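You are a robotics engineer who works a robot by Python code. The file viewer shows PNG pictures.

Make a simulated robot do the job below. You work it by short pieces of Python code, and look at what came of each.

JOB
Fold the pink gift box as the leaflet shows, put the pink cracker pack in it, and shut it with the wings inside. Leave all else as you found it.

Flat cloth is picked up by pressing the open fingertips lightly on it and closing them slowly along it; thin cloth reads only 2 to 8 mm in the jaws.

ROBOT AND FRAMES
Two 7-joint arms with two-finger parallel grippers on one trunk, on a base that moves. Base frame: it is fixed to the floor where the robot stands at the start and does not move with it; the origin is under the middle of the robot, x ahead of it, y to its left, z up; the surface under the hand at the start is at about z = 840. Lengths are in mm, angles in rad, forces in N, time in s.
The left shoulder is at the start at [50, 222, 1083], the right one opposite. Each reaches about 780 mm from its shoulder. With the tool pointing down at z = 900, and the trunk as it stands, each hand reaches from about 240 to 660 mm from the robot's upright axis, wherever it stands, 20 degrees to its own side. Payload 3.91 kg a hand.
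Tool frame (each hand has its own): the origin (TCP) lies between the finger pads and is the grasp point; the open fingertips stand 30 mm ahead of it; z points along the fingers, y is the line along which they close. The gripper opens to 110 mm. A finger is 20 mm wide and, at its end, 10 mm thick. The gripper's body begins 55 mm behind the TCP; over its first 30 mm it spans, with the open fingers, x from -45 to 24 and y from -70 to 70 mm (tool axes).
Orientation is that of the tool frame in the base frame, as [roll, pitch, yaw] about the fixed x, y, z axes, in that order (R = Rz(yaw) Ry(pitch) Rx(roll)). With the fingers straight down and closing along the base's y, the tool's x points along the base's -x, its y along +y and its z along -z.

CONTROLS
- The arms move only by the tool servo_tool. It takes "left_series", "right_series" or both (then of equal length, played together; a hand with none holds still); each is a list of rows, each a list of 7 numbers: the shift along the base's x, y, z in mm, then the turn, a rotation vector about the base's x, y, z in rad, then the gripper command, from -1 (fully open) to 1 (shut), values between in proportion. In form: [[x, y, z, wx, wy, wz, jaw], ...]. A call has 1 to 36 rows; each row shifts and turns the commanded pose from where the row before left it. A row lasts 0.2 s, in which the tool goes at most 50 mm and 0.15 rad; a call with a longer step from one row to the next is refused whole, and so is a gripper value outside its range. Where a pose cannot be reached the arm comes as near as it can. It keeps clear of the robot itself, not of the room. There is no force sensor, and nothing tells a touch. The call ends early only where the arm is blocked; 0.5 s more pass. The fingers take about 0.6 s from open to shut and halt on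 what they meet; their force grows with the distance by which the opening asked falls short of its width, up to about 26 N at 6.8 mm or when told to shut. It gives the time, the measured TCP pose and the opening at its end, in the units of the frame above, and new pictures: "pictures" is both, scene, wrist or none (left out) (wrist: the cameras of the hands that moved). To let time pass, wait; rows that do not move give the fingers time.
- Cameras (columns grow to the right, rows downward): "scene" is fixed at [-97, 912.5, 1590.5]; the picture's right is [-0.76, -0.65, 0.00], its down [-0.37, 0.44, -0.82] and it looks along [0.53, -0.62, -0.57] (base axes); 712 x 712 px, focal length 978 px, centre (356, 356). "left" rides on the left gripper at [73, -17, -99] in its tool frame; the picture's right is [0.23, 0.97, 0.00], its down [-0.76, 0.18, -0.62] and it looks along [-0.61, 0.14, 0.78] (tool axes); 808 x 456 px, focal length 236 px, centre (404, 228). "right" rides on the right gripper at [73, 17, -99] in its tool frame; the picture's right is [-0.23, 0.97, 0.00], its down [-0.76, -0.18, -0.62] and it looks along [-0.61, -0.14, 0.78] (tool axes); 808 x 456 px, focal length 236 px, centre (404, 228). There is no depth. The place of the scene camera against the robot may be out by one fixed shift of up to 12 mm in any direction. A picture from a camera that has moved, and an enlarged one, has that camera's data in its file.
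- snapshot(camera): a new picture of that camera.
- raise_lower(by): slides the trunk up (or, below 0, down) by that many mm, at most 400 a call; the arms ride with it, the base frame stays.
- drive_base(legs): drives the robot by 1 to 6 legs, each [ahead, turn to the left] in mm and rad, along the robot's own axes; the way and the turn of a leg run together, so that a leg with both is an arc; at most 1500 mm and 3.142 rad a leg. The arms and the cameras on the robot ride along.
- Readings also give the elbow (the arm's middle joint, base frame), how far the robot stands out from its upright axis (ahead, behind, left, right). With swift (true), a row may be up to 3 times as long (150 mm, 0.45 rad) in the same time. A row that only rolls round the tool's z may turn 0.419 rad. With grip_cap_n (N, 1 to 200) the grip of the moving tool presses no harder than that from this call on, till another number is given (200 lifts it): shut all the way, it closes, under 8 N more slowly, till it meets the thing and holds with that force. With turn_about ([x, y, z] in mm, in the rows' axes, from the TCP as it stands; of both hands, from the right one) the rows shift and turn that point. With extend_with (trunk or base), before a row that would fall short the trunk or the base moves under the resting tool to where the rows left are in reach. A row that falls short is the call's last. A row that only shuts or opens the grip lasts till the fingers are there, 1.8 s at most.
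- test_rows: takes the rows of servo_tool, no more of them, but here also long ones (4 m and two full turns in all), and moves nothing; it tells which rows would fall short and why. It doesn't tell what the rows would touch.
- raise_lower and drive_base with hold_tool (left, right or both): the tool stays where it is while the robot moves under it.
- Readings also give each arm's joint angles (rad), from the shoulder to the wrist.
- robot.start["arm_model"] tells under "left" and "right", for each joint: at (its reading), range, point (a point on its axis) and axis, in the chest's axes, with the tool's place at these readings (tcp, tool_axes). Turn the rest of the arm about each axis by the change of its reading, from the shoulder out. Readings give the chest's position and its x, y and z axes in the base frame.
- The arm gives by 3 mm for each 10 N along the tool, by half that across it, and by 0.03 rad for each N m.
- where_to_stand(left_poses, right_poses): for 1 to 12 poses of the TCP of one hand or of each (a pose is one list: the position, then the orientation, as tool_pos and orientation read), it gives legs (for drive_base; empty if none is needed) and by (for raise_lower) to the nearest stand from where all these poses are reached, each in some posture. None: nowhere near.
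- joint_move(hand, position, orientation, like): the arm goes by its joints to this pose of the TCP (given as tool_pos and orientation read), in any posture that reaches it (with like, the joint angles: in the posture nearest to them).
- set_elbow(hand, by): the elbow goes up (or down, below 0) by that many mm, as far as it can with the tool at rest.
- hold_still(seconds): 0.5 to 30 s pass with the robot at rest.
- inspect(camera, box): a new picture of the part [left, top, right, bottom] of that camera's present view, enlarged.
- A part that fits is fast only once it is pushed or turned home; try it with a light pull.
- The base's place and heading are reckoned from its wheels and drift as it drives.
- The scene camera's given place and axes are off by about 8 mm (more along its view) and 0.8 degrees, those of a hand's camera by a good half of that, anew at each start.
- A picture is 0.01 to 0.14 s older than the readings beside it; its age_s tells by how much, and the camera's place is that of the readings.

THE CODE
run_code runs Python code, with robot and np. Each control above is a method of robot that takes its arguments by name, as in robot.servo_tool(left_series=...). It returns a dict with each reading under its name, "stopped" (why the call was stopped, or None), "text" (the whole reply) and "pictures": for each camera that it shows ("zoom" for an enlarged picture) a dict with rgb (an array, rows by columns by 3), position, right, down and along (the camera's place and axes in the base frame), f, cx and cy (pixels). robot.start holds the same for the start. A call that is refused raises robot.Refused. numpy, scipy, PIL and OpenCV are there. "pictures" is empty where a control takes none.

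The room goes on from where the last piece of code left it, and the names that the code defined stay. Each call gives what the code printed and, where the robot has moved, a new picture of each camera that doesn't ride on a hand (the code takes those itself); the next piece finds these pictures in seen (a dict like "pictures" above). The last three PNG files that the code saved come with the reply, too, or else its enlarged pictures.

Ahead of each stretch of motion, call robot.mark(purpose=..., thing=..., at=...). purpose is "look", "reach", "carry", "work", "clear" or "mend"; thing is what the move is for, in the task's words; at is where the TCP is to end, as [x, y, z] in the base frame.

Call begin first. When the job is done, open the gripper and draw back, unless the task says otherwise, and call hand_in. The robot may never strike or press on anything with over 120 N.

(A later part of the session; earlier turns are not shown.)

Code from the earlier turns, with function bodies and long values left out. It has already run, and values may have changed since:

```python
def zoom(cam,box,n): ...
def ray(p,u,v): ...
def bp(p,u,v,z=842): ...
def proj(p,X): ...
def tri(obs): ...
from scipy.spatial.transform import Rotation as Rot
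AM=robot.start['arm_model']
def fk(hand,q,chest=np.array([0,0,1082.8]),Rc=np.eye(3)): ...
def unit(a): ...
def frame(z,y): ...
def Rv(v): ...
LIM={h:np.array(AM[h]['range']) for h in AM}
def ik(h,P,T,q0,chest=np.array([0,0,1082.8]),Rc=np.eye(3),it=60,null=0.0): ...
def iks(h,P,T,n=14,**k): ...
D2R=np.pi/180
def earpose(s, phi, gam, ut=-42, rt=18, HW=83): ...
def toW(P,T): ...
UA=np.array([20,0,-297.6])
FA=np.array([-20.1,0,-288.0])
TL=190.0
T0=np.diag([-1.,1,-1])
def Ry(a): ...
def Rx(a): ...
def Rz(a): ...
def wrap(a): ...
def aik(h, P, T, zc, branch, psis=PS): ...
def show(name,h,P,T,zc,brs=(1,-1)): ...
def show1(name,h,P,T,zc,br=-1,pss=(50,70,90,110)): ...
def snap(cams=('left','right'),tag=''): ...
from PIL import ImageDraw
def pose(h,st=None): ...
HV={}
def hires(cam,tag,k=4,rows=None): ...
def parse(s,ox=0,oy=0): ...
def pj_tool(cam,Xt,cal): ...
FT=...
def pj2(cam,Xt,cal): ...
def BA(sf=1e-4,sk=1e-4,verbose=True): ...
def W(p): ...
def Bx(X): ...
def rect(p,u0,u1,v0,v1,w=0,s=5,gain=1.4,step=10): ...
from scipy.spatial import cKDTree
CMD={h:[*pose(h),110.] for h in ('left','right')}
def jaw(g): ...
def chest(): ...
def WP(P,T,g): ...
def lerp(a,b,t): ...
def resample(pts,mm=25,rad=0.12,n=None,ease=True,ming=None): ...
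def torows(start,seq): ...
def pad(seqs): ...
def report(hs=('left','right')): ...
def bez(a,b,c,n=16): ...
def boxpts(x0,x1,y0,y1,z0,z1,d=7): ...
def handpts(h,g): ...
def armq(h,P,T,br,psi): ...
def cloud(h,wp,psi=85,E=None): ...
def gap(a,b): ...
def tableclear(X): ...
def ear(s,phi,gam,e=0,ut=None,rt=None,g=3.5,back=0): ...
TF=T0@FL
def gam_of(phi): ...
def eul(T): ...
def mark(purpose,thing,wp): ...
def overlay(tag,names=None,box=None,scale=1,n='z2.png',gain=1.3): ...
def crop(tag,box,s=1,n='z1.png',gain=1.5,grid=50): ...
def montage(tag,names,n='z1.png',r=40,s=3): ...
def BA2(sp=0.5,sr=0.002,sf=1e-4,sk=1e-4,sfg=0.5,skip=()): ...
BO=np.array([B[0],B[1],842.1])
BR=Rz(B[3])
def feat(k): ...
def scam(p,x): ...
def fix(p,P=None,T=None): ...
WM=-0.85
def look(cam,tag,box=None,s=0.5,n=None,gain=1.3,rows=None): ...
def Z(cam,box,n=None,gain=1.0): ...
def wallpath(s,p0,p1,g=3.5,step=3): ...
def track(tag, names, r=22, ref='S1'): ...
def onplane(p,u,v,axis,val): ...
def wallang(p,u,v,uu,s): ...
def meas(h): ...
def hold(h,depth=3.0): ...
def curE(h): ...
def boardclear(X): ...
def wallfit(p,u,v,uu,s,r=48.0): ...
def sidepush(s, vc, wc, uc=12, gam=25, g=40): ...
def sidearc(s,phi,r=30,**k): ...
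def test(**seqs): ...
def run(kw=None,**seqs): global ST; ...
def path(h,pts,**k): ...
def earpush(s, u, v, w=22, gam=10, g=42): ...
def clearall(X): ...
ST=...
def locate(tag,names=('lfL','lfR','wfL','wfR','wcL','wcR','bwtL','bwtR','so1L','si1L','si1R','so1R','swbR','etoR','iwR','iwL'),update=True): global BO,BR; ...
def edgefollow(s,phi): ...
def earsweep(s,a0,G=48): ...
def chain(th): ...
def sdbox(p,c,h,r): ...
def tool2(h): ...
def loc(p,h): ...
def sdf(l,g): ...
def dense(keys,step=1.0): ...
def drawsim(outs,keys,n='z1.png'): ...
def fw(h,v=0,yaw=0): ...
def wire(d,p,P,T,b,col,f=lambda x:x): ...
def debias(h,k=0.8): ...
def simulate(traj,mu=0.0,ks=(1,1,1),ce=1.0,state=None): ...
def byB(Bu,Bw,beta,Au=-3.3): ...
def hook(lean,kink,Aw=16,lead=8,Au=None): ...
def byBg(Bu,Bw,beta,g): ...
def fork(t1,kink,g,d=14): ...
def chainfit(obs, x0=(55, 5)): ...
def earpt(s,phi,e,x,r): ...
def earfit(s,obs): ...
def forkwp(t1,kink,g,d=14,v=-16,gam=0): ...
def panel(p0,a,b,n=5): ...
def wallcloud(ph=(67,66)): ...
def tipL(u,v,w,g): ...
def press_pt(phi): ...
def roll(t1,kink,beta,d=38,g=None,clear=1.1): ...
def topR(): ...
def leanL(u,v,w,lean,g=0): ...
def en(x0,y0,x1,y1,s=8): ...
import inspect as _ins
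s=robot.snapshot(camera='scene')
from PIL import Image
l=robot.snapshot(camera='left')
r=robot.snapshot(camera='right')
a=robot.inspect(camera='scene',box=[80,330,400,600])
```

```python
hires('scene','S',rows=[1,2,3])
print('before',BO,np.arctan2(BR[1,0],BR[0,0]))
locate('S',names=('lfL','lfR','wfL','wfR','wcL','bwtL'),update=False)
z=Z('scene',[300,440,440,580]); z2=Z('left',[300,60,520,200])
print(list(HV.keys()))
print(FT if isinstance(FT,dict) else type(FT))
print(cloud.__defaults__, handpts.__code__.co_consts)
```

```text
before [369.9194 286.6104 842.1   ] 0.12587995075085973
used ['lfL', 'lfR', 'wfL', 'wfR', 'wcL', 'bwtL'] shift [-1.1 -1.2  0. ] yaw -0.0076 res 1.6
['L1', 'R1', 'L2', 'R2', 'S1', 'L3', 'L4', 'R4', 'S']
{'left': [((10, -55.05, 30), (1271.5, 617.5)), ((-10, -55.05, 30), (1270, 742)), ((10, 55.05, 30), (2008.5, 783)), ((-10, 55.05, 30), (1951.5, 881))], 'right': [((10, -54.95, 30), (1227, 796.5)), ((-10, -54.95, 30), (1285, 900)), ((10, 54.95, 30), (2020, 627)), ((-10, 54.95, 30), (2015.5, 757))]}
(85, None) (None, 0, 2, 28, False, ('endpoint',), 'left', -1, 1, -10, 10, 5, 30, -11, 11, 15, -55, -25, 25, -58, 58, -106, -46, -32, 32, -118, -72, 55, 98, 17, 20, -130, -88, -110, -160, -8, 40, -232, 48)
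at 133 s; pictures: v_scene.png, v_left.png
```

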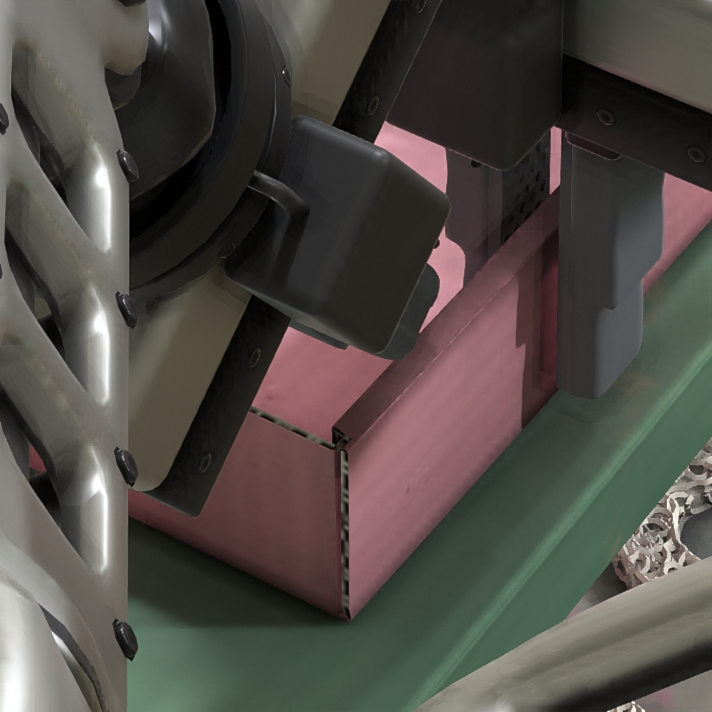

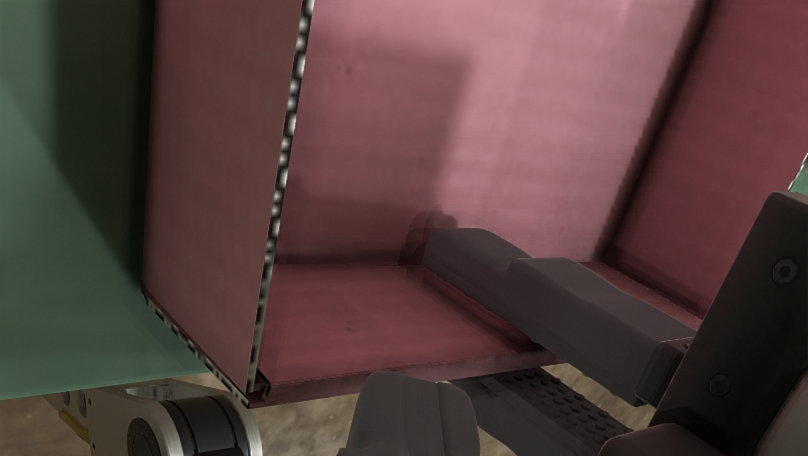

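```python
eU,eV,eW=np.eye(3)
def dirv(a): return np.array([np.cos(a*D2R),0,np.sin(a*D2R)])
PIV=np.array([-3.,0,-1.7])
def RB(beta): # box pitch, lid end up
    return np.array([dirv(beta),eV,dirv(beta+90)]).T
def lidframe(beta,al,ga,lift=0,sh=(0,0,0)):
    h1=PIV+RB(beta)@(np.array([172,0,WM])-PIV)+lift*eW+np.array(sh)
    h2=h1+49*dirv(beta+al)
    return h1,h2,dirv(beta+al+ga),dirv(beta+al+ga+90)
def wingframe(side,cfg,phi):
    h1,h2,es,n=lidframe(*cfg)
    d=side*eV*np.cos(phi*D2R)+n*np.sin(phi*D2R); m=n*np.cos(phi*D2R)-side*eV*np.sin(phi*D2R)
    return h2+side*80.4*eV,es,d,m
def BW(tip,z,x,g):
    z=unit(np.array(z,float)); x=np.array(x,float); x=unit(x-z*(x@z)); y=np.cross(z,x)
    return [W(np.array(tip)-30*z),BR@np.array([x,y,z]).T,g]
def wfork(side,cfg,phi,s,dp,eta,g,off=0,cam=1):
    o,es,d,m=wingframe(side,cfg,phi)
    z=-es*np.cos(eta*D2R)-d*np.sin(eta*D2R); x=cam*(-es*np.sin(eta*D2R)+d*np.cos(eta*D2R))
    return BW(o+s*es+dp*d+off*m,z,x,g)
def rhold(beta,lift,g):
    R_=RB(beta); tip=PIV+R_@(np.array([0.3,0.5,6.3])-PIV)+lift*eW
    return BW(tip,R_@(-eW),-eV,g)
print(np.round(rhold(0,0,12)[0],1),np.round(CMD['right'][0],1),np.abs(rhold(0,0,12)[1]-CMD['right'][1]).max())
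def showq(h,wp,psis=(60,85,110),tag=''):
    o=[]
    for ps in psis:
        try:
            r=armq(h,wp[0],wp[1],-1,ps); q=r[0]
            mg=np.minimum(q-LIM[h][:,0],LIM[h][:,1]-q).min()
            o.append(f"{np.round(q,2)} m{mg:.2f}")
        except Exception as e: o.append('none')
    sh=Bx(np.array(ST['chest position'])+np.array(ST['chest axes']).T@np.array([50,222*(1 if h=='left' else -1),0]))
    wr=Bx(wp[0]-190*wp[1][:,2])
    print(tag,'tcp',np.round(Bx(wp[0])),'wr',np.round(wr),'D%.0f'%np.linalg.norm(wr-sh),' | '.join(o))
np.set_printoptions(linewidth=220,suppress=True)
for beta in (25,35):
  for eta in (90,110,125):
    showq('left',wfork(1,(beta,-8,-5,4),0,80,8,eta,25),tag=f'b{beta} eta{eta}')
for cfg,eta,s in [((15,15,8),115,85),((0,40,20),100,90),((0,52,28),70,110),((0,60,35),35,125),((0,62,38),0,128),((0,62,38),-15,128)]:
    showq('left',wfork(1,cfg,0,s,20,eta,8),tag=f'{cfg} {eta}')
for h,sd in (('left',1),('right',-1)):
  for cfg,ph in [((0,60,40),0),((0,60,40),50),((0,60,40),100),((0,65,60),100),((0,75,70),100),((0,81,80),95)]:
    showq(h,wfork(sd,cfg,ph,128,25,-15,2),tag=f'{h} {cfg} {ph}')
showq('right',rhold(30,4,7),tag='tilt')
```

```text
[370.2 287.1 878.4] [368.4 286.4 879.1] 1.2246467991473532e-16
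b25 eta90 tcp [280. 118. 108.] wr [280. 308. 108.] D703 none | none | none
b25 eta110 tcp [270. 117. 106.] wr [207. 295.  92.] D641 none | none | none
b25 eta125 tcp [264. 113. 104.] wr [157. 269.  82.] D598 none | none | none
b35 eta90 tcp [258. 118. 156.] wr [258. 308. 156.] D666 none | none | none
b35 eta110 tcp [248. 117. 152.] wr [188. 295. 127.] D610 none | none | none
b35 eta125 tcp [242. 113. 149.] wr [141. 269. 108.] D572 [ 0.92  0.38 -0.93  0.59  3.   -1.   -0.85] m-0.14 | [ 1.04  0.43 -1.39  0.59 -2.78 -1.01 -1.  ] m0.08 | [ 1.18  0.43 -1.87  0.59 -2.3  -1.08 -1.13] m0.56
(15, 15, 8) 115 tcp [265. 128. 113.] wr [202. 300.  64.] D650 none | none | none
(0, 40, 20) 100 tcp [252. 130. 104.] wr [235. 317.  76.] D677 none | none | none
(0, 52, 28) 70 tcp [223. 129. 156.] wr [234. 307. 220.] D626 none | none | none
(0, 60, 35) 35 tcp [183. 118. 191.] wr [170. 227. 346.] D535 [ 1.26  0.49 -0.97  0.98  1.62 -1.46 -1.19] m0.54 | [ 1.48  0.56 -1.46  0.98  2.01 -1.26 -1.24] m0.75 | [ 1.71  0.53 -1.97  0.98  2.45 -1.1  -1.38] m0.41
(0, 62, 38) 0 tcp [168. 100. 198.] wr [135. 100. 385.] D509 [ 1.31  0.33 -1.02  1.18  1.03 -1.76 -0.87] m0.25 | [ 1.55  0.41 -1.47  1.18  1.39 -1.53 -0.78] m0.48 | [ 1.81  0.38 -1.94  1.18  1.76 -1.28 -0.78] m0.63
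(0, 62, 38) -15 tcp [168.  93. 197.] wr [136.  43. 378.] D524 [ 1.33  0.19 -1.05  1.07  0.8  -1.9  -0.86] m0.10 | [ 1.54  0.25 -1.48  1.07  1.2  -1.71 -0.73] m0.29 | [ 1.77  0.22 -1.91  1.07  1.58 -1.49 -0.69] m0.52
left (0, 60, 40) 0 tcp [169.  98. 196.] wr [137.  48. 377.] D524 [ 1.33  0.2  -1.05  1.07  0.8  -1.9  -0.87] m0.11 | [ 1.54  0.26 -1.48  1.07  1.2  -1.71 -0.74] m0.30 | [ 1.77  0.23 -1.91  1.07  1.58 -1.49 -0.7 ] m0.52
left (0, 60, 40) 50 tcp [156.  91. 194.] wr [161.  60. 381.] D544 [ 1.38  0.16 -1.05  0.91  0.98 -1.94 -0.05] m0.06 | [ 1.56  0.21 -1.48  0.91  1.39 -1.76  0.02] m0.24 | [ 1.75  0.19 -1.91  0.91  1.79 -1.57  0.02] m0.44
left (0, 60, 40) 100 tcp [153.  77. 193.] wr [168.  86. 382.] D545 [ 1.38  0.2  -1.04  0.9   1.19 -1.86  0.81] m0.15 | [ 1.56  0.26 -1.48  0.9   1.59 -1.67  0.84] m0.33 | [ 1.75  0.24 -1.92  0.9   1.98 -1.49  0.8 ] m0.52
left (0, 65, 60) 100 tcp [ 89.  77. 162.] wr [ 23.  86. 341.] D404 [ 1.07  0.5  -1.01  1.76  0.88 -1.71  1.18] m0.29 | [ 1.44  0.6  -1.49  1.76  1.16 -1.42  1.36] m0.59 | [ 1.83  0.55 -1.99  1.76  1.4  -1.1   1.46] m0.58
left (0, 75, 70) 100 tcp [ 46.  77. 123.] wr [-76.  86. 268.] D325 [ 0.81  0.61 -1.09  2.11  0.38 -1.57  1.35] m0.41 | [ 1.27  0.7  -1.6   2.11  0.56 -1.39  1.69] m0.41 | [ 1.72  0.59 -2.1   2.11  0.67 -1.17  2.02] m0.41
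left (0, 81, 80) 95 tcp [26. 79. 82.] wr [-132.   83.  188.] D315 [ 0.63  0.66 -1.25  2.15 -0.15 -1.43  1.44] m0.37 | [ 1.11  0.68 -1.78  2.15  0.   -1.46  1.83] m0.37 | [ 1.53  0.52 -2.23  2.15  0.15 -1.43  2.22] m0.33
right (0, 60, 40) 0 tcp [169. -98. 196.] wr [137. -48. 377.] D550 [ 1.38 -0.03 -1.08  0.85  0.77 -1.84 -0.88] m0.17 | [ 1.55  0.02 -1.48  0.85  1.19 -1.69 -0.78] m0.32 | [ 1.73  0.   -1.89  0.85  1.59 -1.51 -0.74] m0.40
right (0, 60, 40) 50 tcp [156. -91. 194.] wr [161. -60. 381.] D569 [ 1.44 -0.09 -1.07  0.64  0.95 -1.87 -0.1 ] m0.14 | [ 1.57 -0.05 -1.48  0.64  1.38 -1.75 -0.04] m0.26 | [ 1.7  -0.06 -1.89  0.64  1.79 -1.61 -0.04] m0.34
right (0, 60, 40) 100 tcp [153. -77. 193.] wr [168. -86. 382.] D567 [ 1.44 -0.03 -1.07  0.65  1.16 -1.81  0.77] m0.20 | [ 1.57  0.01 -1.48  0.65  1.58 -1.67  0.79] m0.34 | [ 1.71 -0.01 -1.89  0.65  1.99 -1.53  0.76] m0.39
right (0, 65, 60) 100 tcp [ 89. -77. 162.] wr [ 23. -86. 341.] D431 [ 1.14  0.31 -1.09  1.63  0.86 -1.7   1.22] m0.31 | [ 1.46  0.39 -1.51  1.63  1.15 -1.43  1.39] m0.58 | [ 1.79  0.34 -1.94  1.63  1.42 -1.12  1.48] m0.63
right (0, 75, 70) 100 tcp [ 46. -77. 123.] wr [-76. -86. 268.] D354 [ 0.92  0.42 -1.22  1.98  0.37 -1.59  1.41] m0.41 | [ 1.31  0.47 -1.64  1.98  0.58 -1.42  1.74] m0.53 | [ 1.69  0.37 -2.05  1.98  0.73 -1.2   2.04] m0.52
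right (0, 81, 80) 95 tcp [ 26. -79.  82.] wr [-132.  -83.  188.] D343 [ 0.77  0.46 -1.4   2.03 -0.12 -1.5   1.49] m0.48 | [ 1.18  0.45 -1.83  2.03  0.07 -1.51  1.87] m0.48 | [ 1.53  0.29 -2.2   2.03  0.26 -1.44  2.24] m0.37
tilt tcp [-19.   1.  37.] wr [-114.    0.  201.] D396 [ 0.89  0.18 -1.47  1.8   0.39 -1.64 -0.1 ] m0.37 | [ 1.23  0.16 -1.81  1.8   0.65 -1.47  0.2 ] m0.54 | [ 1.54  0.03 -2.12  1.8   0.86 -1.23  0.46] m0.43
at 133 s; pictures: none, as the robot has not moved
```

```python
from scipy.interpolate import PchipInterpolator
# t, beta, sh, lift, al, ga, s, dp, eta, gap
KT=np.array([[0,50,-50,12,-8,-5,80,8,100,12],
 [.25,43,-43,11,22,10,88,8,92,11],
 [.5,28,-28,9,44,25,104,9,65,10],
 [.75,11,-11,6,58,35,120,16,25,9],
 [1,0,0,0,65,40,128,25,-12,8]],float)
def keyf(KT): return PchipInterpolator(KT[:,0],KT[:,1:])
def rhold(beta,lift,g,sh=0):
    R_=RB(beta); tip=PIV+R_@(np.array([-0.3,0.3,6.6])-PIV)+lift*eW+sh*eU
    return BW(tip,R_@(-eW),-eV,g)
def st3(k):
    b,sh,li,al,ga,s,dp,eta,g=k; cfg=(b,al,ga,li,(sh,-1.2,0))
    return wfork(1,cfg,0,s,dp,eta,g),rhold(b,li,7,sh),cfg
kf=keyf(KT)
for t in np.linspace(0,1,9):
    l,r,cfg=st3(kf(t)); showq('left',l,psis=(20,45,70),tag=f't{t:.2f}'); 
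for t in (0,.5): showq('right',st3(kf(t))[1])
print(armq('left',*pose('left')[:2],-1,60),armq('left',*pose('left')[:2],-1,85))
```

```text
t0.00 tcp [155. 117. 223.] wr [129. 304. 203.] D530 [ 0.74  0.33 -0.13  1.02  1.99 -1.45 -0.47] m0.56 | [ 0.81  0.53 -0.55  1.02  2.4  -1.28 -0.6 ] m0.46 | [ 0.99  0.67 -1.03  1.02  2.85 -1.17 -0.8 ] m0.01
t0.12 tcp [138. 117. 247.] wr [124. 305. 225.] D520 [ 0.73  0.34 -0.12  1.1   2.01 -1.5  -0.76] m0.51 | [ 0.81  0.56 -0.53  1.1   2.41 -1.32 -0.9 ] m0.45 | [ 1.01  0.72 -1.02  1.1   2.84 -1.2  -1.11] m0.02
t0.25 tcp [125. 117. 258.] wr [123. 307. 251.] D513 [ 0.75  0.36 -0.12  1.16  1.97 -1.57 -0.98] m0.44 | [ 0.84  0.58 -0.52  1.16  2.34 -1.37 -1.12] m0.52 | [ 1.04  0.75 -1.02  1.16  2.76 -1.23 -1.32] m0.10
t0.38 tcp [121. 117. 259.] wr [122. 305. 289.] D504 [ 0.8   0.37 -0.12  1.21  1.81 -1.64 -1.12] m0.37 | [ 0.89  0.6  -0.53  1.21  2.17 -1.41 -1.22] m0.60 | [ 1.11  0.78 -1.03  1.21  2.57 -1.23 -1.41] m0.29
t0.50 tcp [124. 115. 253.] wr [114. 288. 332.] D488 [ 0.84  0.37 -0.14  1.31  1.55 -1.7  -1.15] m0.31 | [ 0.94  0.61 -0.54  1.31  1.9  -1.43 -1.19] m0.58 | [ 1.19  0.8  -1.05  1.31  2.28 -1.19 -1.33] m0.59
t0.62 tcp [131. 112. 241.] wr [104. 249. 371.] D471 [ 0.89  0.33 -0.19  1.41  1.22 -1.79 -1.12] m0.22 | [ 1.01  0.58 -0.58  1.41  1.56 -1.51 -1.06] m0.50 | [ 1.27  0.77 -1.08  1.41  1.89 -1.22 -1.11] m0.78
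t0.75 tcp [140. 108. 227.] wr [ 98. 188. 394.] D463 [ 0.94  0.23 -0.27  1.46  0.84 -1.92 -1.09] m0.09 | [ 1.08  0.49 -0.64  1.46  1.19 -1.67 -0.94] m0.34 | [ 1.34  0.67 -1.12  1.46  1.52 -1.38 -0.87] m0.63
t0.88 tcp [145. 103. 212.] wr [ 96. 123. 394.] D467 [ 0.97  0.11 -0.35  1.44  0.45 -2.02 -1.12] m-0.02 | [ 1.12  0.35 -0.72  1.44  0.87 -1.84 -0.88] m0.16 | [ 1.37  0.52 -1.16  1.44  1.22 -1.59 -0.73] m0.41
t1.00 tcp [152.  98. 196.] wr [104.  58. 375.] D489 [ 0.99 -0.01 -0.43  1.31  0.08 -2.07 -1.18] m-0.06 | [ 1.14  0.2  -0.8   1.31  0.55 -1.99 -0.9 ] m0.02 | [ 1.37  0.34 -1.21  1.31  0.96 -1.8  -0.69] m0.21
 tcp [-81.   0.  37.] wr [-226.    0.  159.] D355 [ 0.83  0.16 -1.77  1.98 -0.08 -1.81  0.16] m0.20 | [ 1.17  0.04 -2.05  1.98  0.24 -1.78  0.53] m0.23 | [ 1.47 -0.16 -2.28  1.98  0.52 -1.64  0.88] m0.24
 tcp [-47.   0.  42.] wr [-136.    0.  210.] D378 [ 0.9   0.18 -1.49  1.88  0.43 -1.7  -0.04] m0.30 | [ 1.25  0.15 -1.82  1.88  0.69 -1.51  0.26] m0.49 | [ 1.57  0.02 -2.12  1.88  0.9  -1.26  0.51] m0.42
(array([ 0.6665,  0.7574, -0.8001,  1.8337,  1.4576, -1.2897, -2.3728]), array([ 114.1765,  645.597 , 1039.7999])) (array([ 1.1214,  0.9126, -1.4159,  1.8337,  1.7221, -0.9392, -2.3802]), array([ 139.7668,  677.6122, 1125.8064]))
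at 133 s; pictures: none, as the robot has not moved
```

```python
WOUT=np.array([(2.5,0),(8,11),(16,22),(27,31.5),(38,37.5),(50,40.5),(145.5,40.5),(162,0)],float)
def grid(o,a,b,n1,n2):
    s,t=np.meshgrid(np.linspace(0,1,n1),np.linspace(0,1,n2)); return o+s.reshape(-1,1)*a+t.reshape(-1,1)*b
def boxparts(cfg,phL=0,phR=0):
    b=cfg[0]; li=cfg[3] if len(cfg)>3 else 0; sh=np.array(cfg[4]) if len(cfg)>4 else np.zeros(3)
    f=lambda X:PIV+(X-PIV)@RB(b).T+li*eW+sh
    h1,h2,es,n=lidframe(*cfg); P={}
    P['base']=f(grid(np.array([0,-84,0.]),172*eU,168*eV,30,30))
    P['sides']=f(np.vstack([grid(np.array([0,s*83.7,0.]),170.2*eU,48*eW,45,13) for s in (1,-1)]))
    P['front']=f(np.vstack([grid(np.array([u,-84,0.]),168*eV,48.5*eW,43,13) for u in (-3,4.5)]))
    P['back']=grid(h1-83.5*eV,h2-h1,167*eV,12,40)
    P['lid']=grid(h2-80.4*eV,167*es,160.8*eV,43,41)
    for sd,ph,nm in ((1,phL,'wL'),(-1,phR,'wR')):
        o,es,d,m=wingframe(sd,cfg,ph); ss=np.linspace(2.5,162,50); dm=np.interp(ss,*WOUT.T)
        P[nm]=np.vstack([o+s*es+np.outer(np.linspace(0,x,10),d) for s,x in zip(ss,dm)])
    return {k:BO+v@BR.T for k,v in P.items()}
def mind(X,parts,skip=()):
    t=cKDTree(X); return {k:round(float(t.query(v)[0].min())) for k,v in parts.items() if k not in skip}
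def sm(t): t=np.clip(t,0,1); return t*t*(3-2*t)
B0,SH0,LI0=48,-42,12
def tiltk(t): return B0*sm(t), SH0*sm((t-.15)/.85), LI0*sm(t/.6)
cfg0=(B0,-8,-5,LI0,(SH0,-1.2,0))
preL=wfork(1,cfg0,0,80,75,100,36)
c0=CMD['left']
sL=resample(bez(c0,W([10,215,190]),preL),n=18)
N=len(sL); n0=6
sR=[[CMD['right'][0],CMD['right'][1],0]]*n0
d0=CMD['right'][0]-rhold(0,0,0)[0]
print('cmd-nominal',d0@BR)
for i in range(1,N-n0+1):
    b,sh,li=tiltk(i/(N-n0)); w_=rhold(b,li,0,sh); w_[0]=w_[0]+d0; sR.append(w_)
for i in range(0,N,1):
    b,sh,li=tiltk(max(0,i+1-n0)/(N-n0)); cfg=(b,-min(8,b),-min(5,max(0,b-8)),li,(sh,0,0))
    XL=cloud('left',sL[i],psi=60); XR=cloud('right',sR[i],psi=85)
    print(i,np.round(Bx(sL[i][0])),min(mind(XL,boxparts(cfg)).values()),round(gap(XL,XR)),'Rmin w',round(min(Bx(x)[2] for x in XR if Bx(x)[0]>-26),1))
test(left=sL,right=sR)
```

```text
cmd-nominal [-1.2 -0.3  0.4]
Traceback (most recent call last):
  File "code95", line 35, in <module>
    print(i,np.round(Bx(sL[i][0])),min(mind(XL,boxparts(cfg)).values()),round(gap(XL,XR)),'Rmin w',round(min(Bx(x)[2] for x in XR if Bx(x)[0]>-26),1))
                                                                        ~~~~~^^^^^^^^^^^^
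TypeError: type tuple doesn't define __round__ method
at 133 s; pictures: none, as the robot has not moved
```

```python
def gp(a,b): return round(float(cKDTree(a).query(b)[0].min()))
def BxA(X): return (X-BO)@BR
for i in range(0,N,1):
    b,sh,li=tiltk(max(0,i+1-n0)/(N-n0)); cfg=(b,-min(8,b),-min(5,max(0,b-8)),li,(sh,0,0))
    XL=cloud('left',sL[i],psi=60); XR=cloud('right',sR[i],psi=85); XB=BxA(XR)
    print(i,np.round(Bx(sL[i][0])),min(mind(XL,boxparts(cfg)).values()),gp(XL,XR),'Rmin w',np.round(XB[XB[:,0]>-26][:,2].min(),1) if (XB[:,0]>-26).any() else None, 'Lmin w',np.round(BxA(XL)[:,2].min()))
test(left=sL,right=sR)
```

```text
0 [  6. 103. 108.] 29 31 Rmin w 7.0 Lmin w 76.0
1 [  8. 116. 118.] 43 39 Rmin w 7.0 Lmin w 85.0
2 [ 12. 127. 127.] 57 49 Rmin w 7.0 Lmin w 95.0
3 [ 17. 138. 137.] 71 58 Rmin w 7.0 Lmin w 105.0
4 [ 22. 148. 145.] 84 67 Rmin w 7.0 Lmin w 109.0
5 [ 29. 157. 153.] 96 75 Rmin w 7.0 Lmin w 105.0
6 [ 36. 164. 161.] 107 83 Rmin w 7.5 Lmin w 103.0
7 [ 45. 171. 168.] 113 94 Rmin w 8.8 Lmin w 102.0
8 [ 54. 176. 175.] 114 108 Rmin w 10.5 Lmin w 103.0
9 [ 64. 181. 182.] 110 121 Rmin w 12.2 Lmin w 106.0
10 [ 75. 185. 188.] 101 138 Rmin w 13.7 Lmin w 105.0
11 [ 87. 187. 193.] 89 159 Rmin w 16.5 Lmin w 107.0
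12 [100. 189. 198.] 85 180 Rmin w 21.7 Lmin w 110.0
13 [114. 190. 203.] 78 202 Rmin w None Lmin w 115.0
14 [129. 189. 207.] 52 225 Rmin w None Lmin w 121.0
15 [145. 188. 211.] 36 249 Rmin w None Lmin w 129.0
16 [162. 185. 214.] 34 262 Rmin w None Lmin w 139.0
17 [170. 184. 215.] 36 262 Rmin w None Lmin w 143.0
every row is in reach
at 133 s; pictures: scene
```

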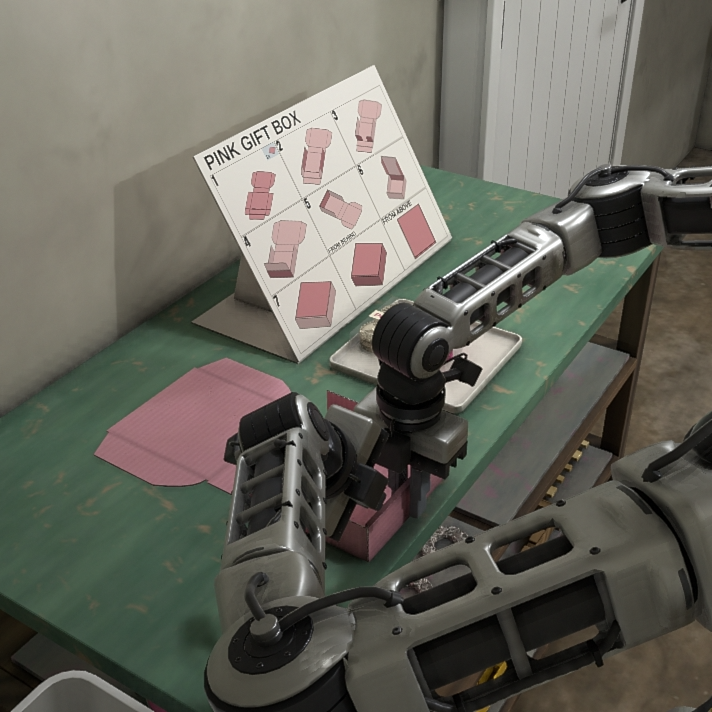

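```python
sL=resample(bez(c0,W([10,215,190]),preL),n=20); N=len(sL); n0=5
sR=[[CMD['right'][0],CMD['right'][1],3.5]]*n0
for i in range(1,N-n0+1):
    b,sh,li=tiltk(i/(N-n0)); w_=rhold(b,li,3.5,sh); w_[0]=w_[0]+d0; sR.append(w_)
mark('reach','lid of the pink gift box',preL)
run(left=sL,right=sR)
zl=Z('left',[0,0,808,456]); zr=Z('right',[0,0,808,456])
```

```text
Traceback (most recent call last):
  File "code97", line 6, in <module>
    run(left=sL,right=sR)
    ~~~^^^^^^^^^^^^^^^^^^
  File "code39", line 9, in run
    r=robot.servo_tool(**{h+'_series':torows(CMD[h],s[i:i+36]) for h,s in seqs.items()},**(kw or {})); ST=r
Refused: row 1 steps farther than a row can; nothing moved
at 133 s; pictures: scene
```

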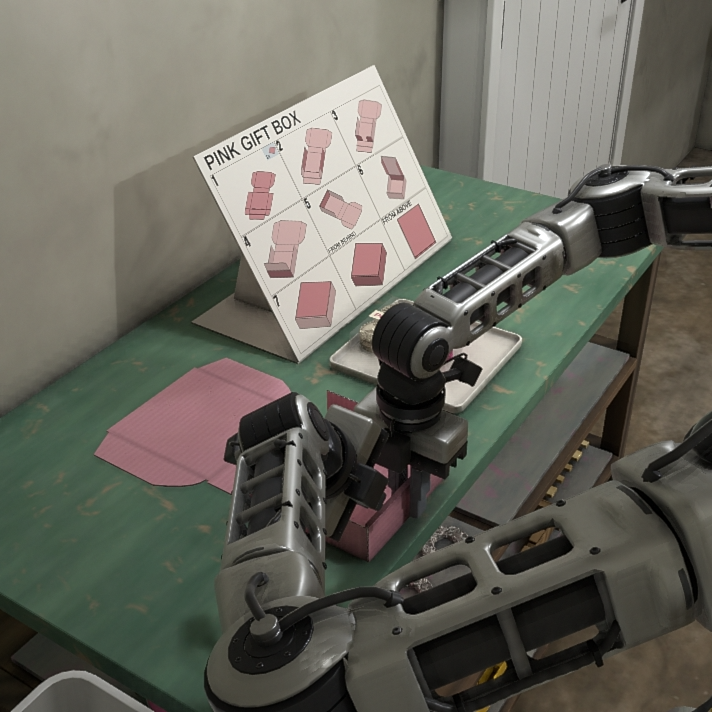

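```python
def steps(h,s):
    p=[CMD[h]]+list(s); 
    return round(max(np.linalg.norm(a[0]-b[0]) for a,b in zip(p,p[1:])),1), round(max(Rot.from_matrix(b[1]@a[1].T).magnitude() for a,b in zip(p,p[1:])),3)
def mix(a,b,t):
    rv=Rot.from_matrix(b[1]@a[1].T).as_rotvec()
    return [a[0]+(b[0]-a[0])*t,Rot.from_rotvec(rv*t).as_matrix()@a[1],a[2]+(b[2]-a[2])*t]
def trap(n,r=.18):
    t=(np.arange(n)+.5)/n; v=np.minimum(1,np.minimum(t,1-t)/r*.75+.25); return np.cumsum(v)/v.sum()
def curve(a,ctrl,b,n,r=.18):
    from math import comb
    Ps=[a[0]]+[np.array(c) for c in ctrl]+[b[0]]; m=len(Ps)-1; out=[]
    for t in trap(n,r):
        w_=mix(a,b,t); w_[0]=sum(comb(m,k)*t**k*(1-t)**(m-k)*Ps[k] for k in range(m+1)); out.append(w_)
    return out
sL=curve(c0,[W([10,215,190])],preL,24); N=len(sL); n0=7
sR=[[CMD['right'][0],CMD['right'][1],g_] for g_ in (12,12,8,5,3.5,3.5,3.5)]
for i in range(1,N-n0+1):
    b,sh,li=tiltk(i/(N-n0)); w_=rhold(b,li,3.5,sh); w_[0]=w_[0]+d0; sR.append(w_)
print(steps('left',sL),steps('right',sR))
mm_=[]
for i in range(N):
    b,sh,li=tiltk(max(0,i+1-n0)/(N-n0)); cfg=(b,-min(8,b),-min(5,max(0,b-8)),li,(sh,0,0))
    mm_.append(min(mind(cloud('left',sL[i],psi=60),boxparts(cfg)).values()))
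print(mm_)
if steps('left',sL)[1]<.15 and min(mm_)>15:
    run(left=sL,right=sR)
    zl=Z('left',[0,0,808,456]); zr=Z('right',[0,0,808,456])
```

```text
(14.0, 0.129) (6.9, 0.074)
[16, 20, 26, 35, 47, 60, 72, 83, 93, 101, 105, 106, 104, 99, 93, 85, 83, 86, 65, 46, 36, 34, 35, 36]
['t: 137.9'] stopped: None chest [-42.3, 211.8, 1210.5] [0.995, 0.0998, 0.0]
left tcp [170.9 183.2 216.4] tip [175.3 153.7 219.6] err [ 0.7 -0.6  1.1] [-0.007  0.004  0.004] open 35.3 q [ 0.93  0.56 -0.6   0.73  2.48 -1.48 -0.66]
right tcp [-72.3   0.4  39.5] tip [-50.    0.3  19.5] err [0.5 0.4 1.2] [-0.004 -0.002  0.001] open 6.2 q [ 1.23  0.04 -2.07  1.97  0.32 -1.72  0.56]
at 138 s; pictures: scene, v_left.png, v_right.png
```

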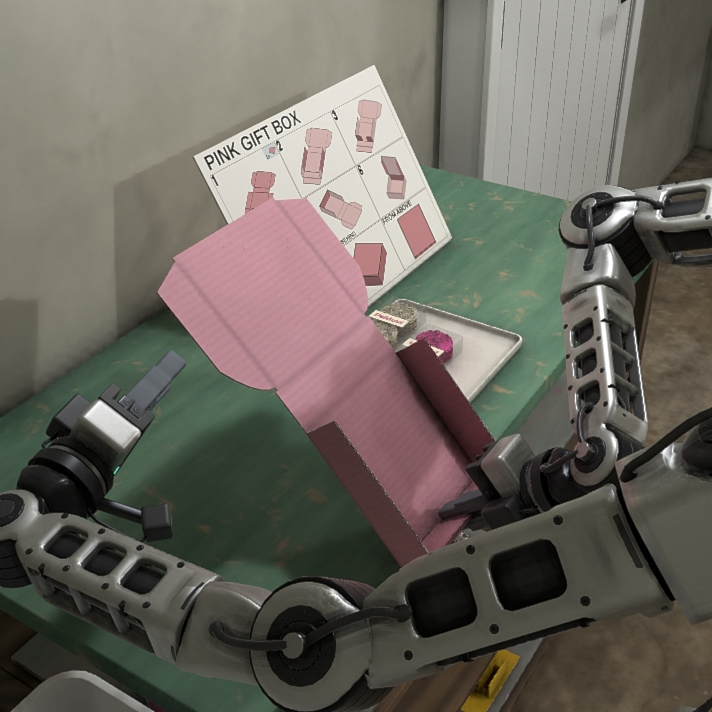

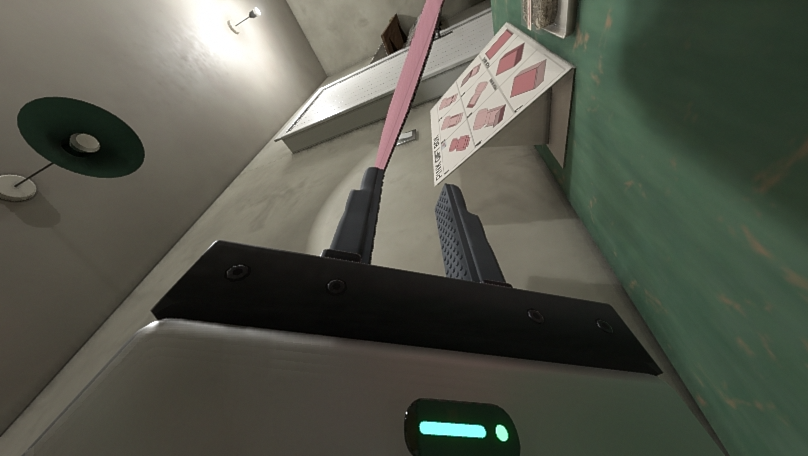

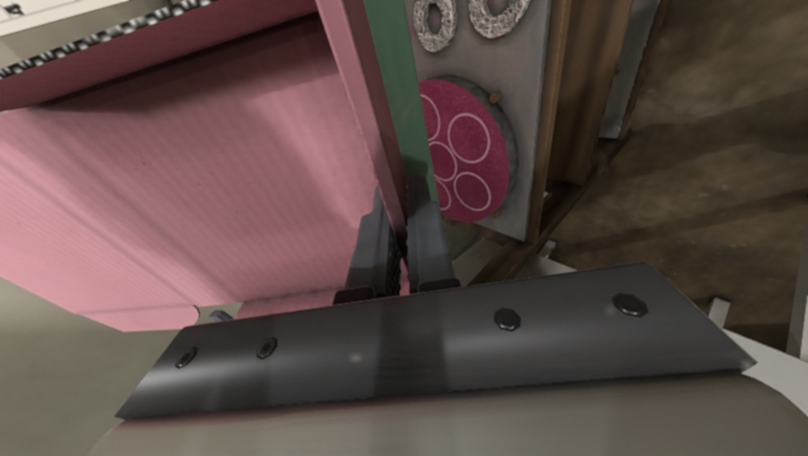

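```python
def edges(cfg,phL=0,phR=0,yaw=0):
    b=cfg[0]; li=cfg[3] if len(cfg)>3 else 0; sh=np.array(cfg[4]) if len(cfg)>4 else np.zeros(3)
    f=lambda X:PIV+(np.array(X,float)-PIV)@RB(b).T+li*eW+sh
    h1,h2,es,n=lidframe(*cfg); E=[]
    for s in (1,-1):
        E.append(f([(0,s*83.7,0),(0,s*83.7,48),(170.2,s*83.7,48),(170.2,s*83.7,0),(0,s*83.7,0)]))
        E.append(np.array([h1+s*83.5*eV,h2+s*83.5*eV]))
    E.append(f([(-3,84,-1.7),(-3,84,48.5),(-3,-84,48.5),(-3,-84,-1.7),(-3,84,-1.7)]))
    E.append(np.array([h1+83.5*eV,h1-83.5*eV]))
    E.append(np.array([h2+80.4*eV,h2+80.4*eV+167*es,h2-80.4*eV+167*es,h2-80.4*eV,h2+80.4*eV]))
    for sd,ph in ((1,phL),(-1,phR)):
        o,es,d,m=wingframe(sd,cfg,ph); E.append(np.array([o+s*es+x*d for s,x in WOUT]))
    c=np.array([86,0,0]); Rm=Rot.from_rotvec([0,0,yaw*D2R]).as_matrix()
    return [BO+((e-c)@Rm.T+c)@BR.T for e in E]
def over(p,E,fn,col=(0,255,255)):
    im=Image.fromarray(p['rgb']).convert('RGB'); dr=ImageDraw.Draw(im)
    for e in E:
        for a,b in zip(e,e[1:]):
            Xs=[a+(b-a)*t for t in np.linspace(0,1,9)]
            Xs=[x for x in Xs if (x-np.array(p['position']))@np.array(p['along'])>5]
            if len(Xs)>1: dr.line([tuple(np.array(proj(p,x))[:2]) for x in Xs],fill=col,width=1)
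    im.save(fn)
zs=Z('scene',[140,180,520,560])
cfg=(B0,-2,-1,LI0+1,(SH0,-1.2,0))
over(zs,edges(cfg),'o_s.png'); over(zl,edges(cfg),'o_l.png'); over(zr,edges(cfg),'o_r.png')
```

```text
at 138 s; pictures: o_s.png, o_l.png, o_r.png
```

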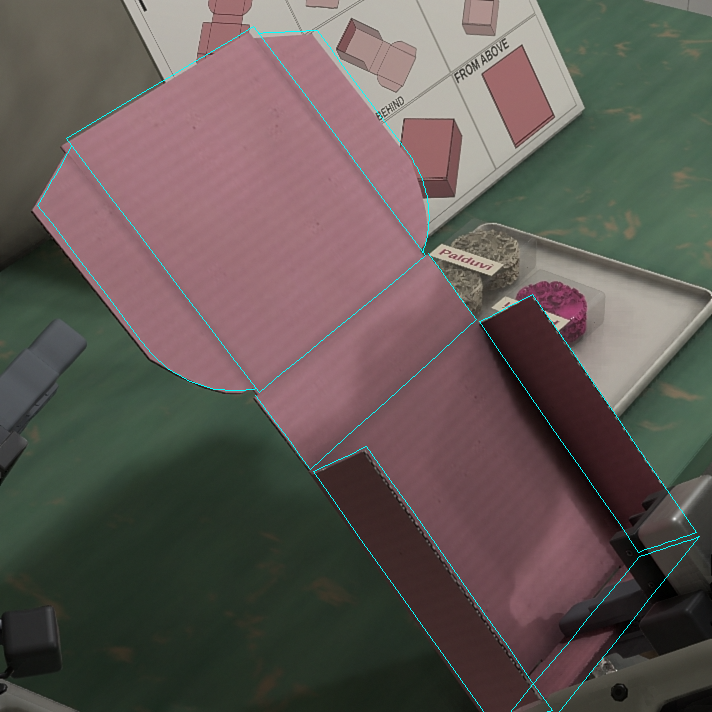

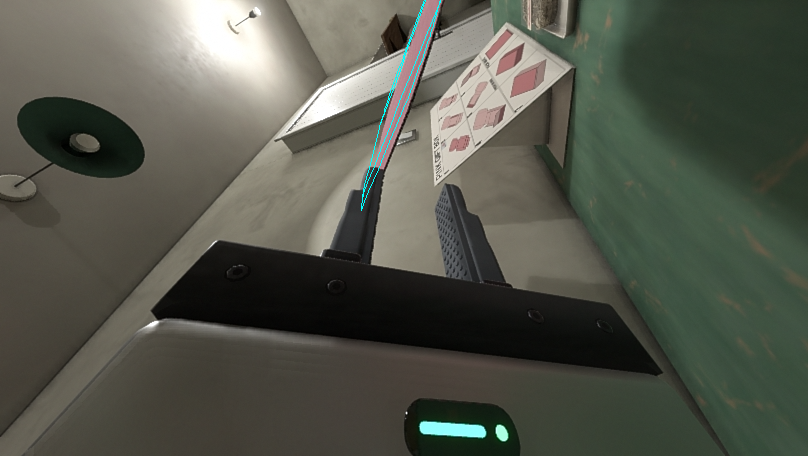

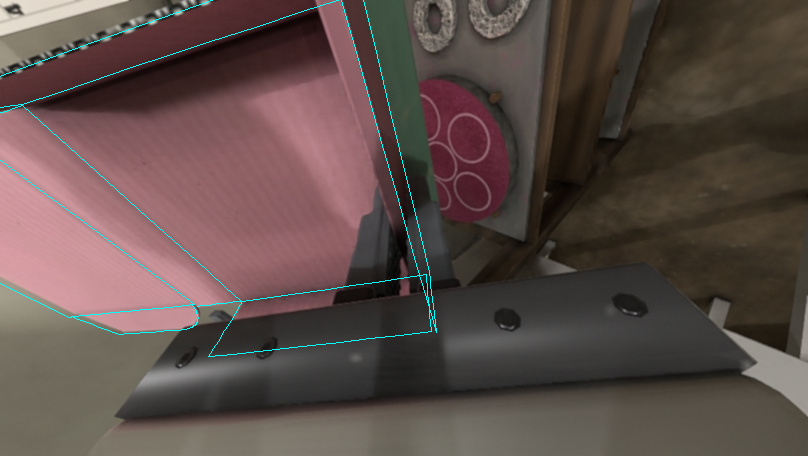

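```python
KT=np.array([[0,B0,SH0,LI0,-2.5,-1.5,82,8,100,13],
 [.25,41,-37,11,24,10,88,8,92,12],
 [.5,27,-24,9,45,24,102,9,68,11],
 [.75,11,-9,5.5,58,33,118,16,36,10],
 [1,0,0,0,65,37,128,24,10,9]],float)
kf=keyf(KT)
def st3(k):
    b,sh,li,al,ga,s,dp,eta,g=k; cfg=(b,al,ga,li,(sh,-1.2,0))
    r=rhold(b,li,3.5,sh); r[0]=r[0]+d0*np.array([1,1,1])
    return wfork(1,cfg,0,s,dp,eta,g,off=g/2-.85),r,cfg
l0,r0,cf0=st3(kf(0))
ent=wfork(1,cf0,0,82,8,100,13,off=3)
sL=curve(CMD['left'],[wfork(1,cf0,0,81,55,100,30,off=2)[0]],ent,6,r=.3)
for w_,g_ in zip(sL,(36,36,34,30,24,18)): w_[2]=g_
sR=[CMD['right']]*len(sL); cf=[cf0]*len(sL)
for t in trap(22,.25):
    l,r,c=st3(kf(t)); sL.append(l); sR.append(r); cf.append(c)
print(steps('left',sL),steps('right',sR))
for i in range(0,len(sL),2):
    XL=cloud('left',sL[i],psi=50); XR=cloud('right',sR[i]); bp_=boxparts(cf[i])
    print(i,np.round(Bx(sL[i][0])),mind(XL,bp_),gp(XL,XR),mind(XR,bp_,skip=('front','base')))
showq('left',sL[-1],psis=(40,60,85))
test(left=sL,right=sR)
```

```text
(16.0, 0.133) (6.0, 0.066)
0 [168. 180. 218.] {'base': 137, 'sides': 138, 'front': 245, 'back': 98, 'lid': 69, 'wL': 29, 'wR': 230} 253 {'sides': 72, 'back': 148, 'lid': 190, 'wL': 199, 'wR': 200}
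2 [162. 157. 227.] {'base': 127, 'sides': 129, 'front': 231, 'back': 84, 'lid': 49, 'wL': 16, 'wR': 208} 247 {'sides': 72, 'back': 148, 'lid': 190, 'wL': 199, 'wR': 200}
4 [159. 126. 231.] {'base': 113, 'sides': 114, 'front': 213, 'back': 73, 'lid': 18, 'wL': 9, 'wR': 176} 222 {'sides': 72, 'back': 148, 'lid': 190, 'wL': 199, 'wR': 200}
6 [154. 117. 236.] {'base': 105, 'sides': 105, 'front': 209, 'back': 72, 'lid': 6, 'wL': 1, 'wR': 167} 213 {'sides': 72, 'back': 148, 'lid': 189, 'wL': 199, 'wR': 199}
8 [146. 117. 244.] {'base': 107, 'sides': 107, 'front': 207, 'back': 73, 'lid': 7, 'wL': 1, 'wR': 167} 212 {'sides': 72, 'back': 148, 'lid': 186, 'wL': 196, 'wR': 196}
10 [137. 117. 251.] {'base': 114, 'sides': 111, 'front': 209, 'back': 75, 'lid': 7, 'wL': 1, 'wR': 168} 216 {'sides': 72, 'back': 148, 'lid': 181, 'wL': 190, 'wR': 191}
12 [128. 117. 255.] {'base': 127, 'sides': 103, 'front': 215, 'back': 79, 'lid': 8, 'wL': 1, 'wR': 169} 217 {'sides': 72, 'back': 148, 'lid': 174, 'wL': 184, 'wR': 184}
14 [125. 117. 253.] {'base': 131, 'sides': 96, 'front': 230, 'back': 85, 'lid': 7, 'wL': 1, 'wR': 168} 198 {'sides': 72, 'back': 148, 'lid': 167, 'wL': 176, 'wR': 177}
16 [127. 116. 246.] {'base': 137, 'sides': 95, 'front': 231, 'back': 93, 'lid': 5, 'wL': 1, 'wR': 166} 177 {'sides': 72, 'back': 148, 'lid': 161, 'wL': 170, 'wR': 171}
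18 [134. 115. 236.] {'base': 144, 'sides': 98, 'front': 217, 'back': 102, 'lid': 6, 'wL': 1, 'wR': 166} 158 {'sides': 71, 'back': 148, 'lid': 153, 'wL': 162, 'wR': 163}
20 [142. 113. 225.] {'base': 152, 'sides': 105, 'front': 205, 'back': 112, 'lid': 7, 'wL': 1, 'wR': 168} 140 {'sides': 71, 'back': 147, 'lid': 143, 'wL': 153, 'wR': 154}
22 [148. 111. 213.] {'base': 159, 'sides': 112, 'front': 196, 'back': 120, 'lid': 10, 'wL': 1, 'wR': 170} 114 {'sides': 71, 'back': 146, 'lid': 129, 'wL': 139, 'wR': 140}
24 [152. 110. 204.] {'base': 163, 'sides': 116, 'front': 190, 'back': 126, 'lid': 12, 'wL': 1, 'wR': 173} 94 {'sides': 71, 'back': 145, 'lid': 119, 'wL': 130, 'wR': 131}
26 [155. 109. 199.] {'base': 165, 'sides': 118, 'front': 187, 'back': 129, 'lid': 14, 'wL': 1, 'wR': 174} 84 {'sides': 71, 'back': 144, 'lid': 113, 'wL': 126, 'wR': 127}
 tcp [156. 108. 197.] wr [117. 141. 380.] D484 [ 1.08  0.32 -0.63  1.34  0.86 -1.83 -0.97] m0.18 | [ 1.24  0.47 -0.98  1.34  1.16 -1.64 -0.85] m0.37 | [ 1.53  0.56 -1.47  1.34  1.49 -1.37 -0.79] m0.63
every row is in reach
at 138 s; pictures: scene
```

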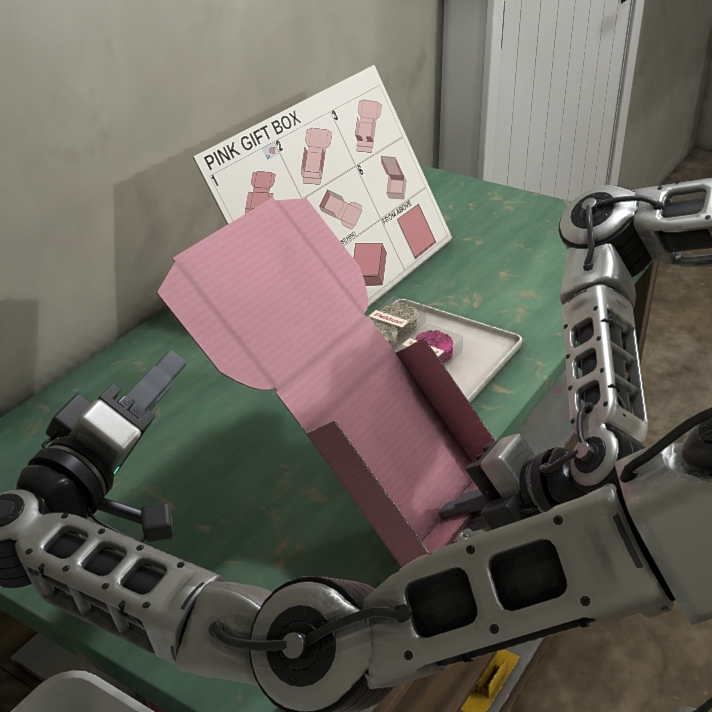

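```python
mark('work','back wall and lid of the pink gift box',sL[-1])
run(left=sL,right=sR)
zl=Z('left',[0,0,808,456]); zr=Z('right',[0,0,808,456]); zs=Z('scene',[200,240,540,580])
cfg=(0,65,37,0,(-0.5,-1.2,0))
over(zs,edges(cfg),'o_s.png'); over(zl,edges(cfg),'o_l.png'); over(zr,edges(cfg),'o_r.png')
```

```text
['t: 144.0'] stopped: None chest [-42.4, 212.3, 1210.9] [0.995, 0.0998, 0.0]
left tcp [156.6 107.6 197. ] tip [162.6 102.2 168.1] err [ 0.2 -0.8  0.1] [-0.006  0.005  0.004] open 9.7 q [ 1.33  0.52 -1.13  1.33  1.27 -1.55 -0.82]
right tcp [-0.5  0.3 37.6] tip [-0.4  0.3  7.6] err [1.  0.3 0.6] [-0.    -0.003 -0.   ] open 6.2 q [ 1.28  0.11 -1.67  1.42  1.3  -1.4  -0.26]
at 144 s; pictures: scene, o_s.png, o_l.png, o_r.png
```

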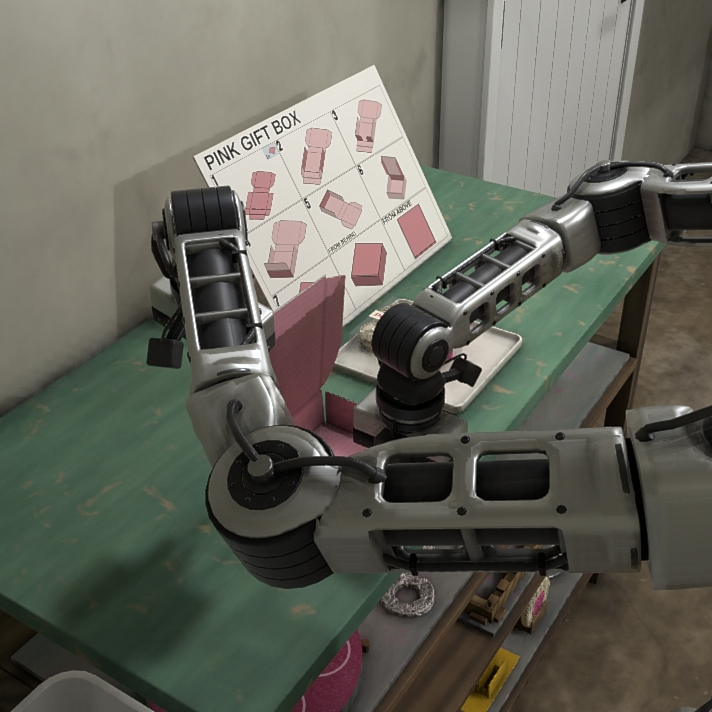

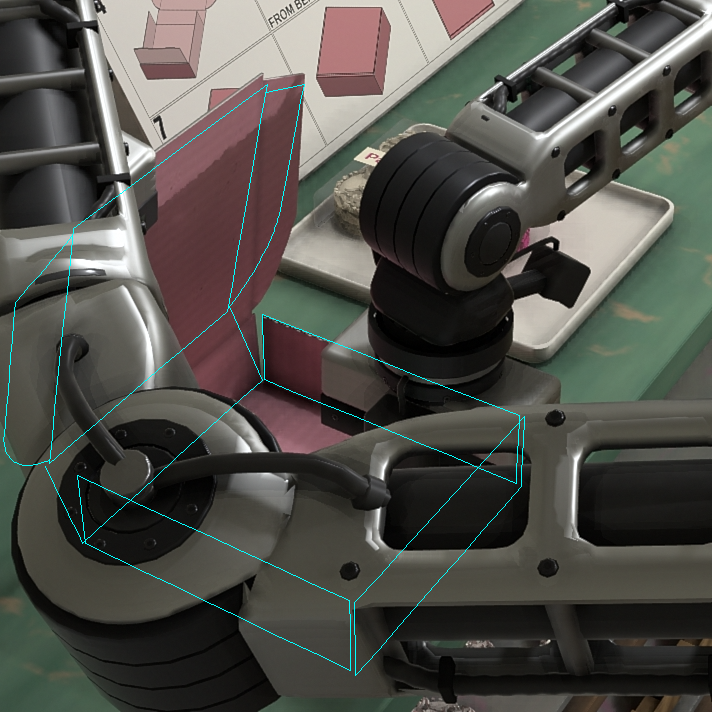

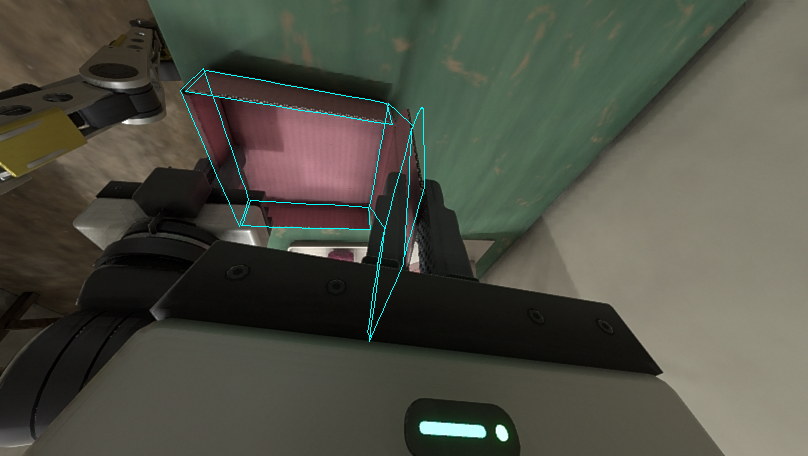

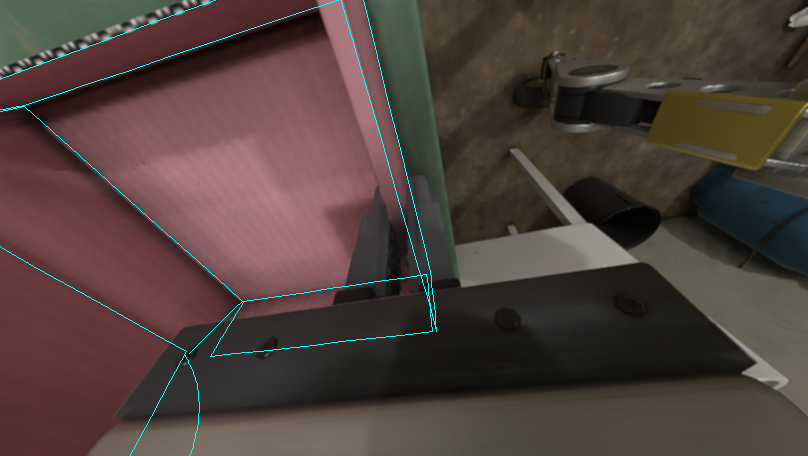

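```python
zl=Z('left',[330,70,490,230],gain=1.3); zs=Z('scene',[250,260,410,460],gain=1.3)
cfg=(0,78,18,0,(-0.5,-1.2,0))
over(zs,edges(cfg),'o_s.png'); over(zl,edges(cfg),'o_l.png'); Image.fromarray(zl['rgb']).save('a1.png')
```

```text
at 144 s; pictures: o_s.png, o_l.png, a1.png
```

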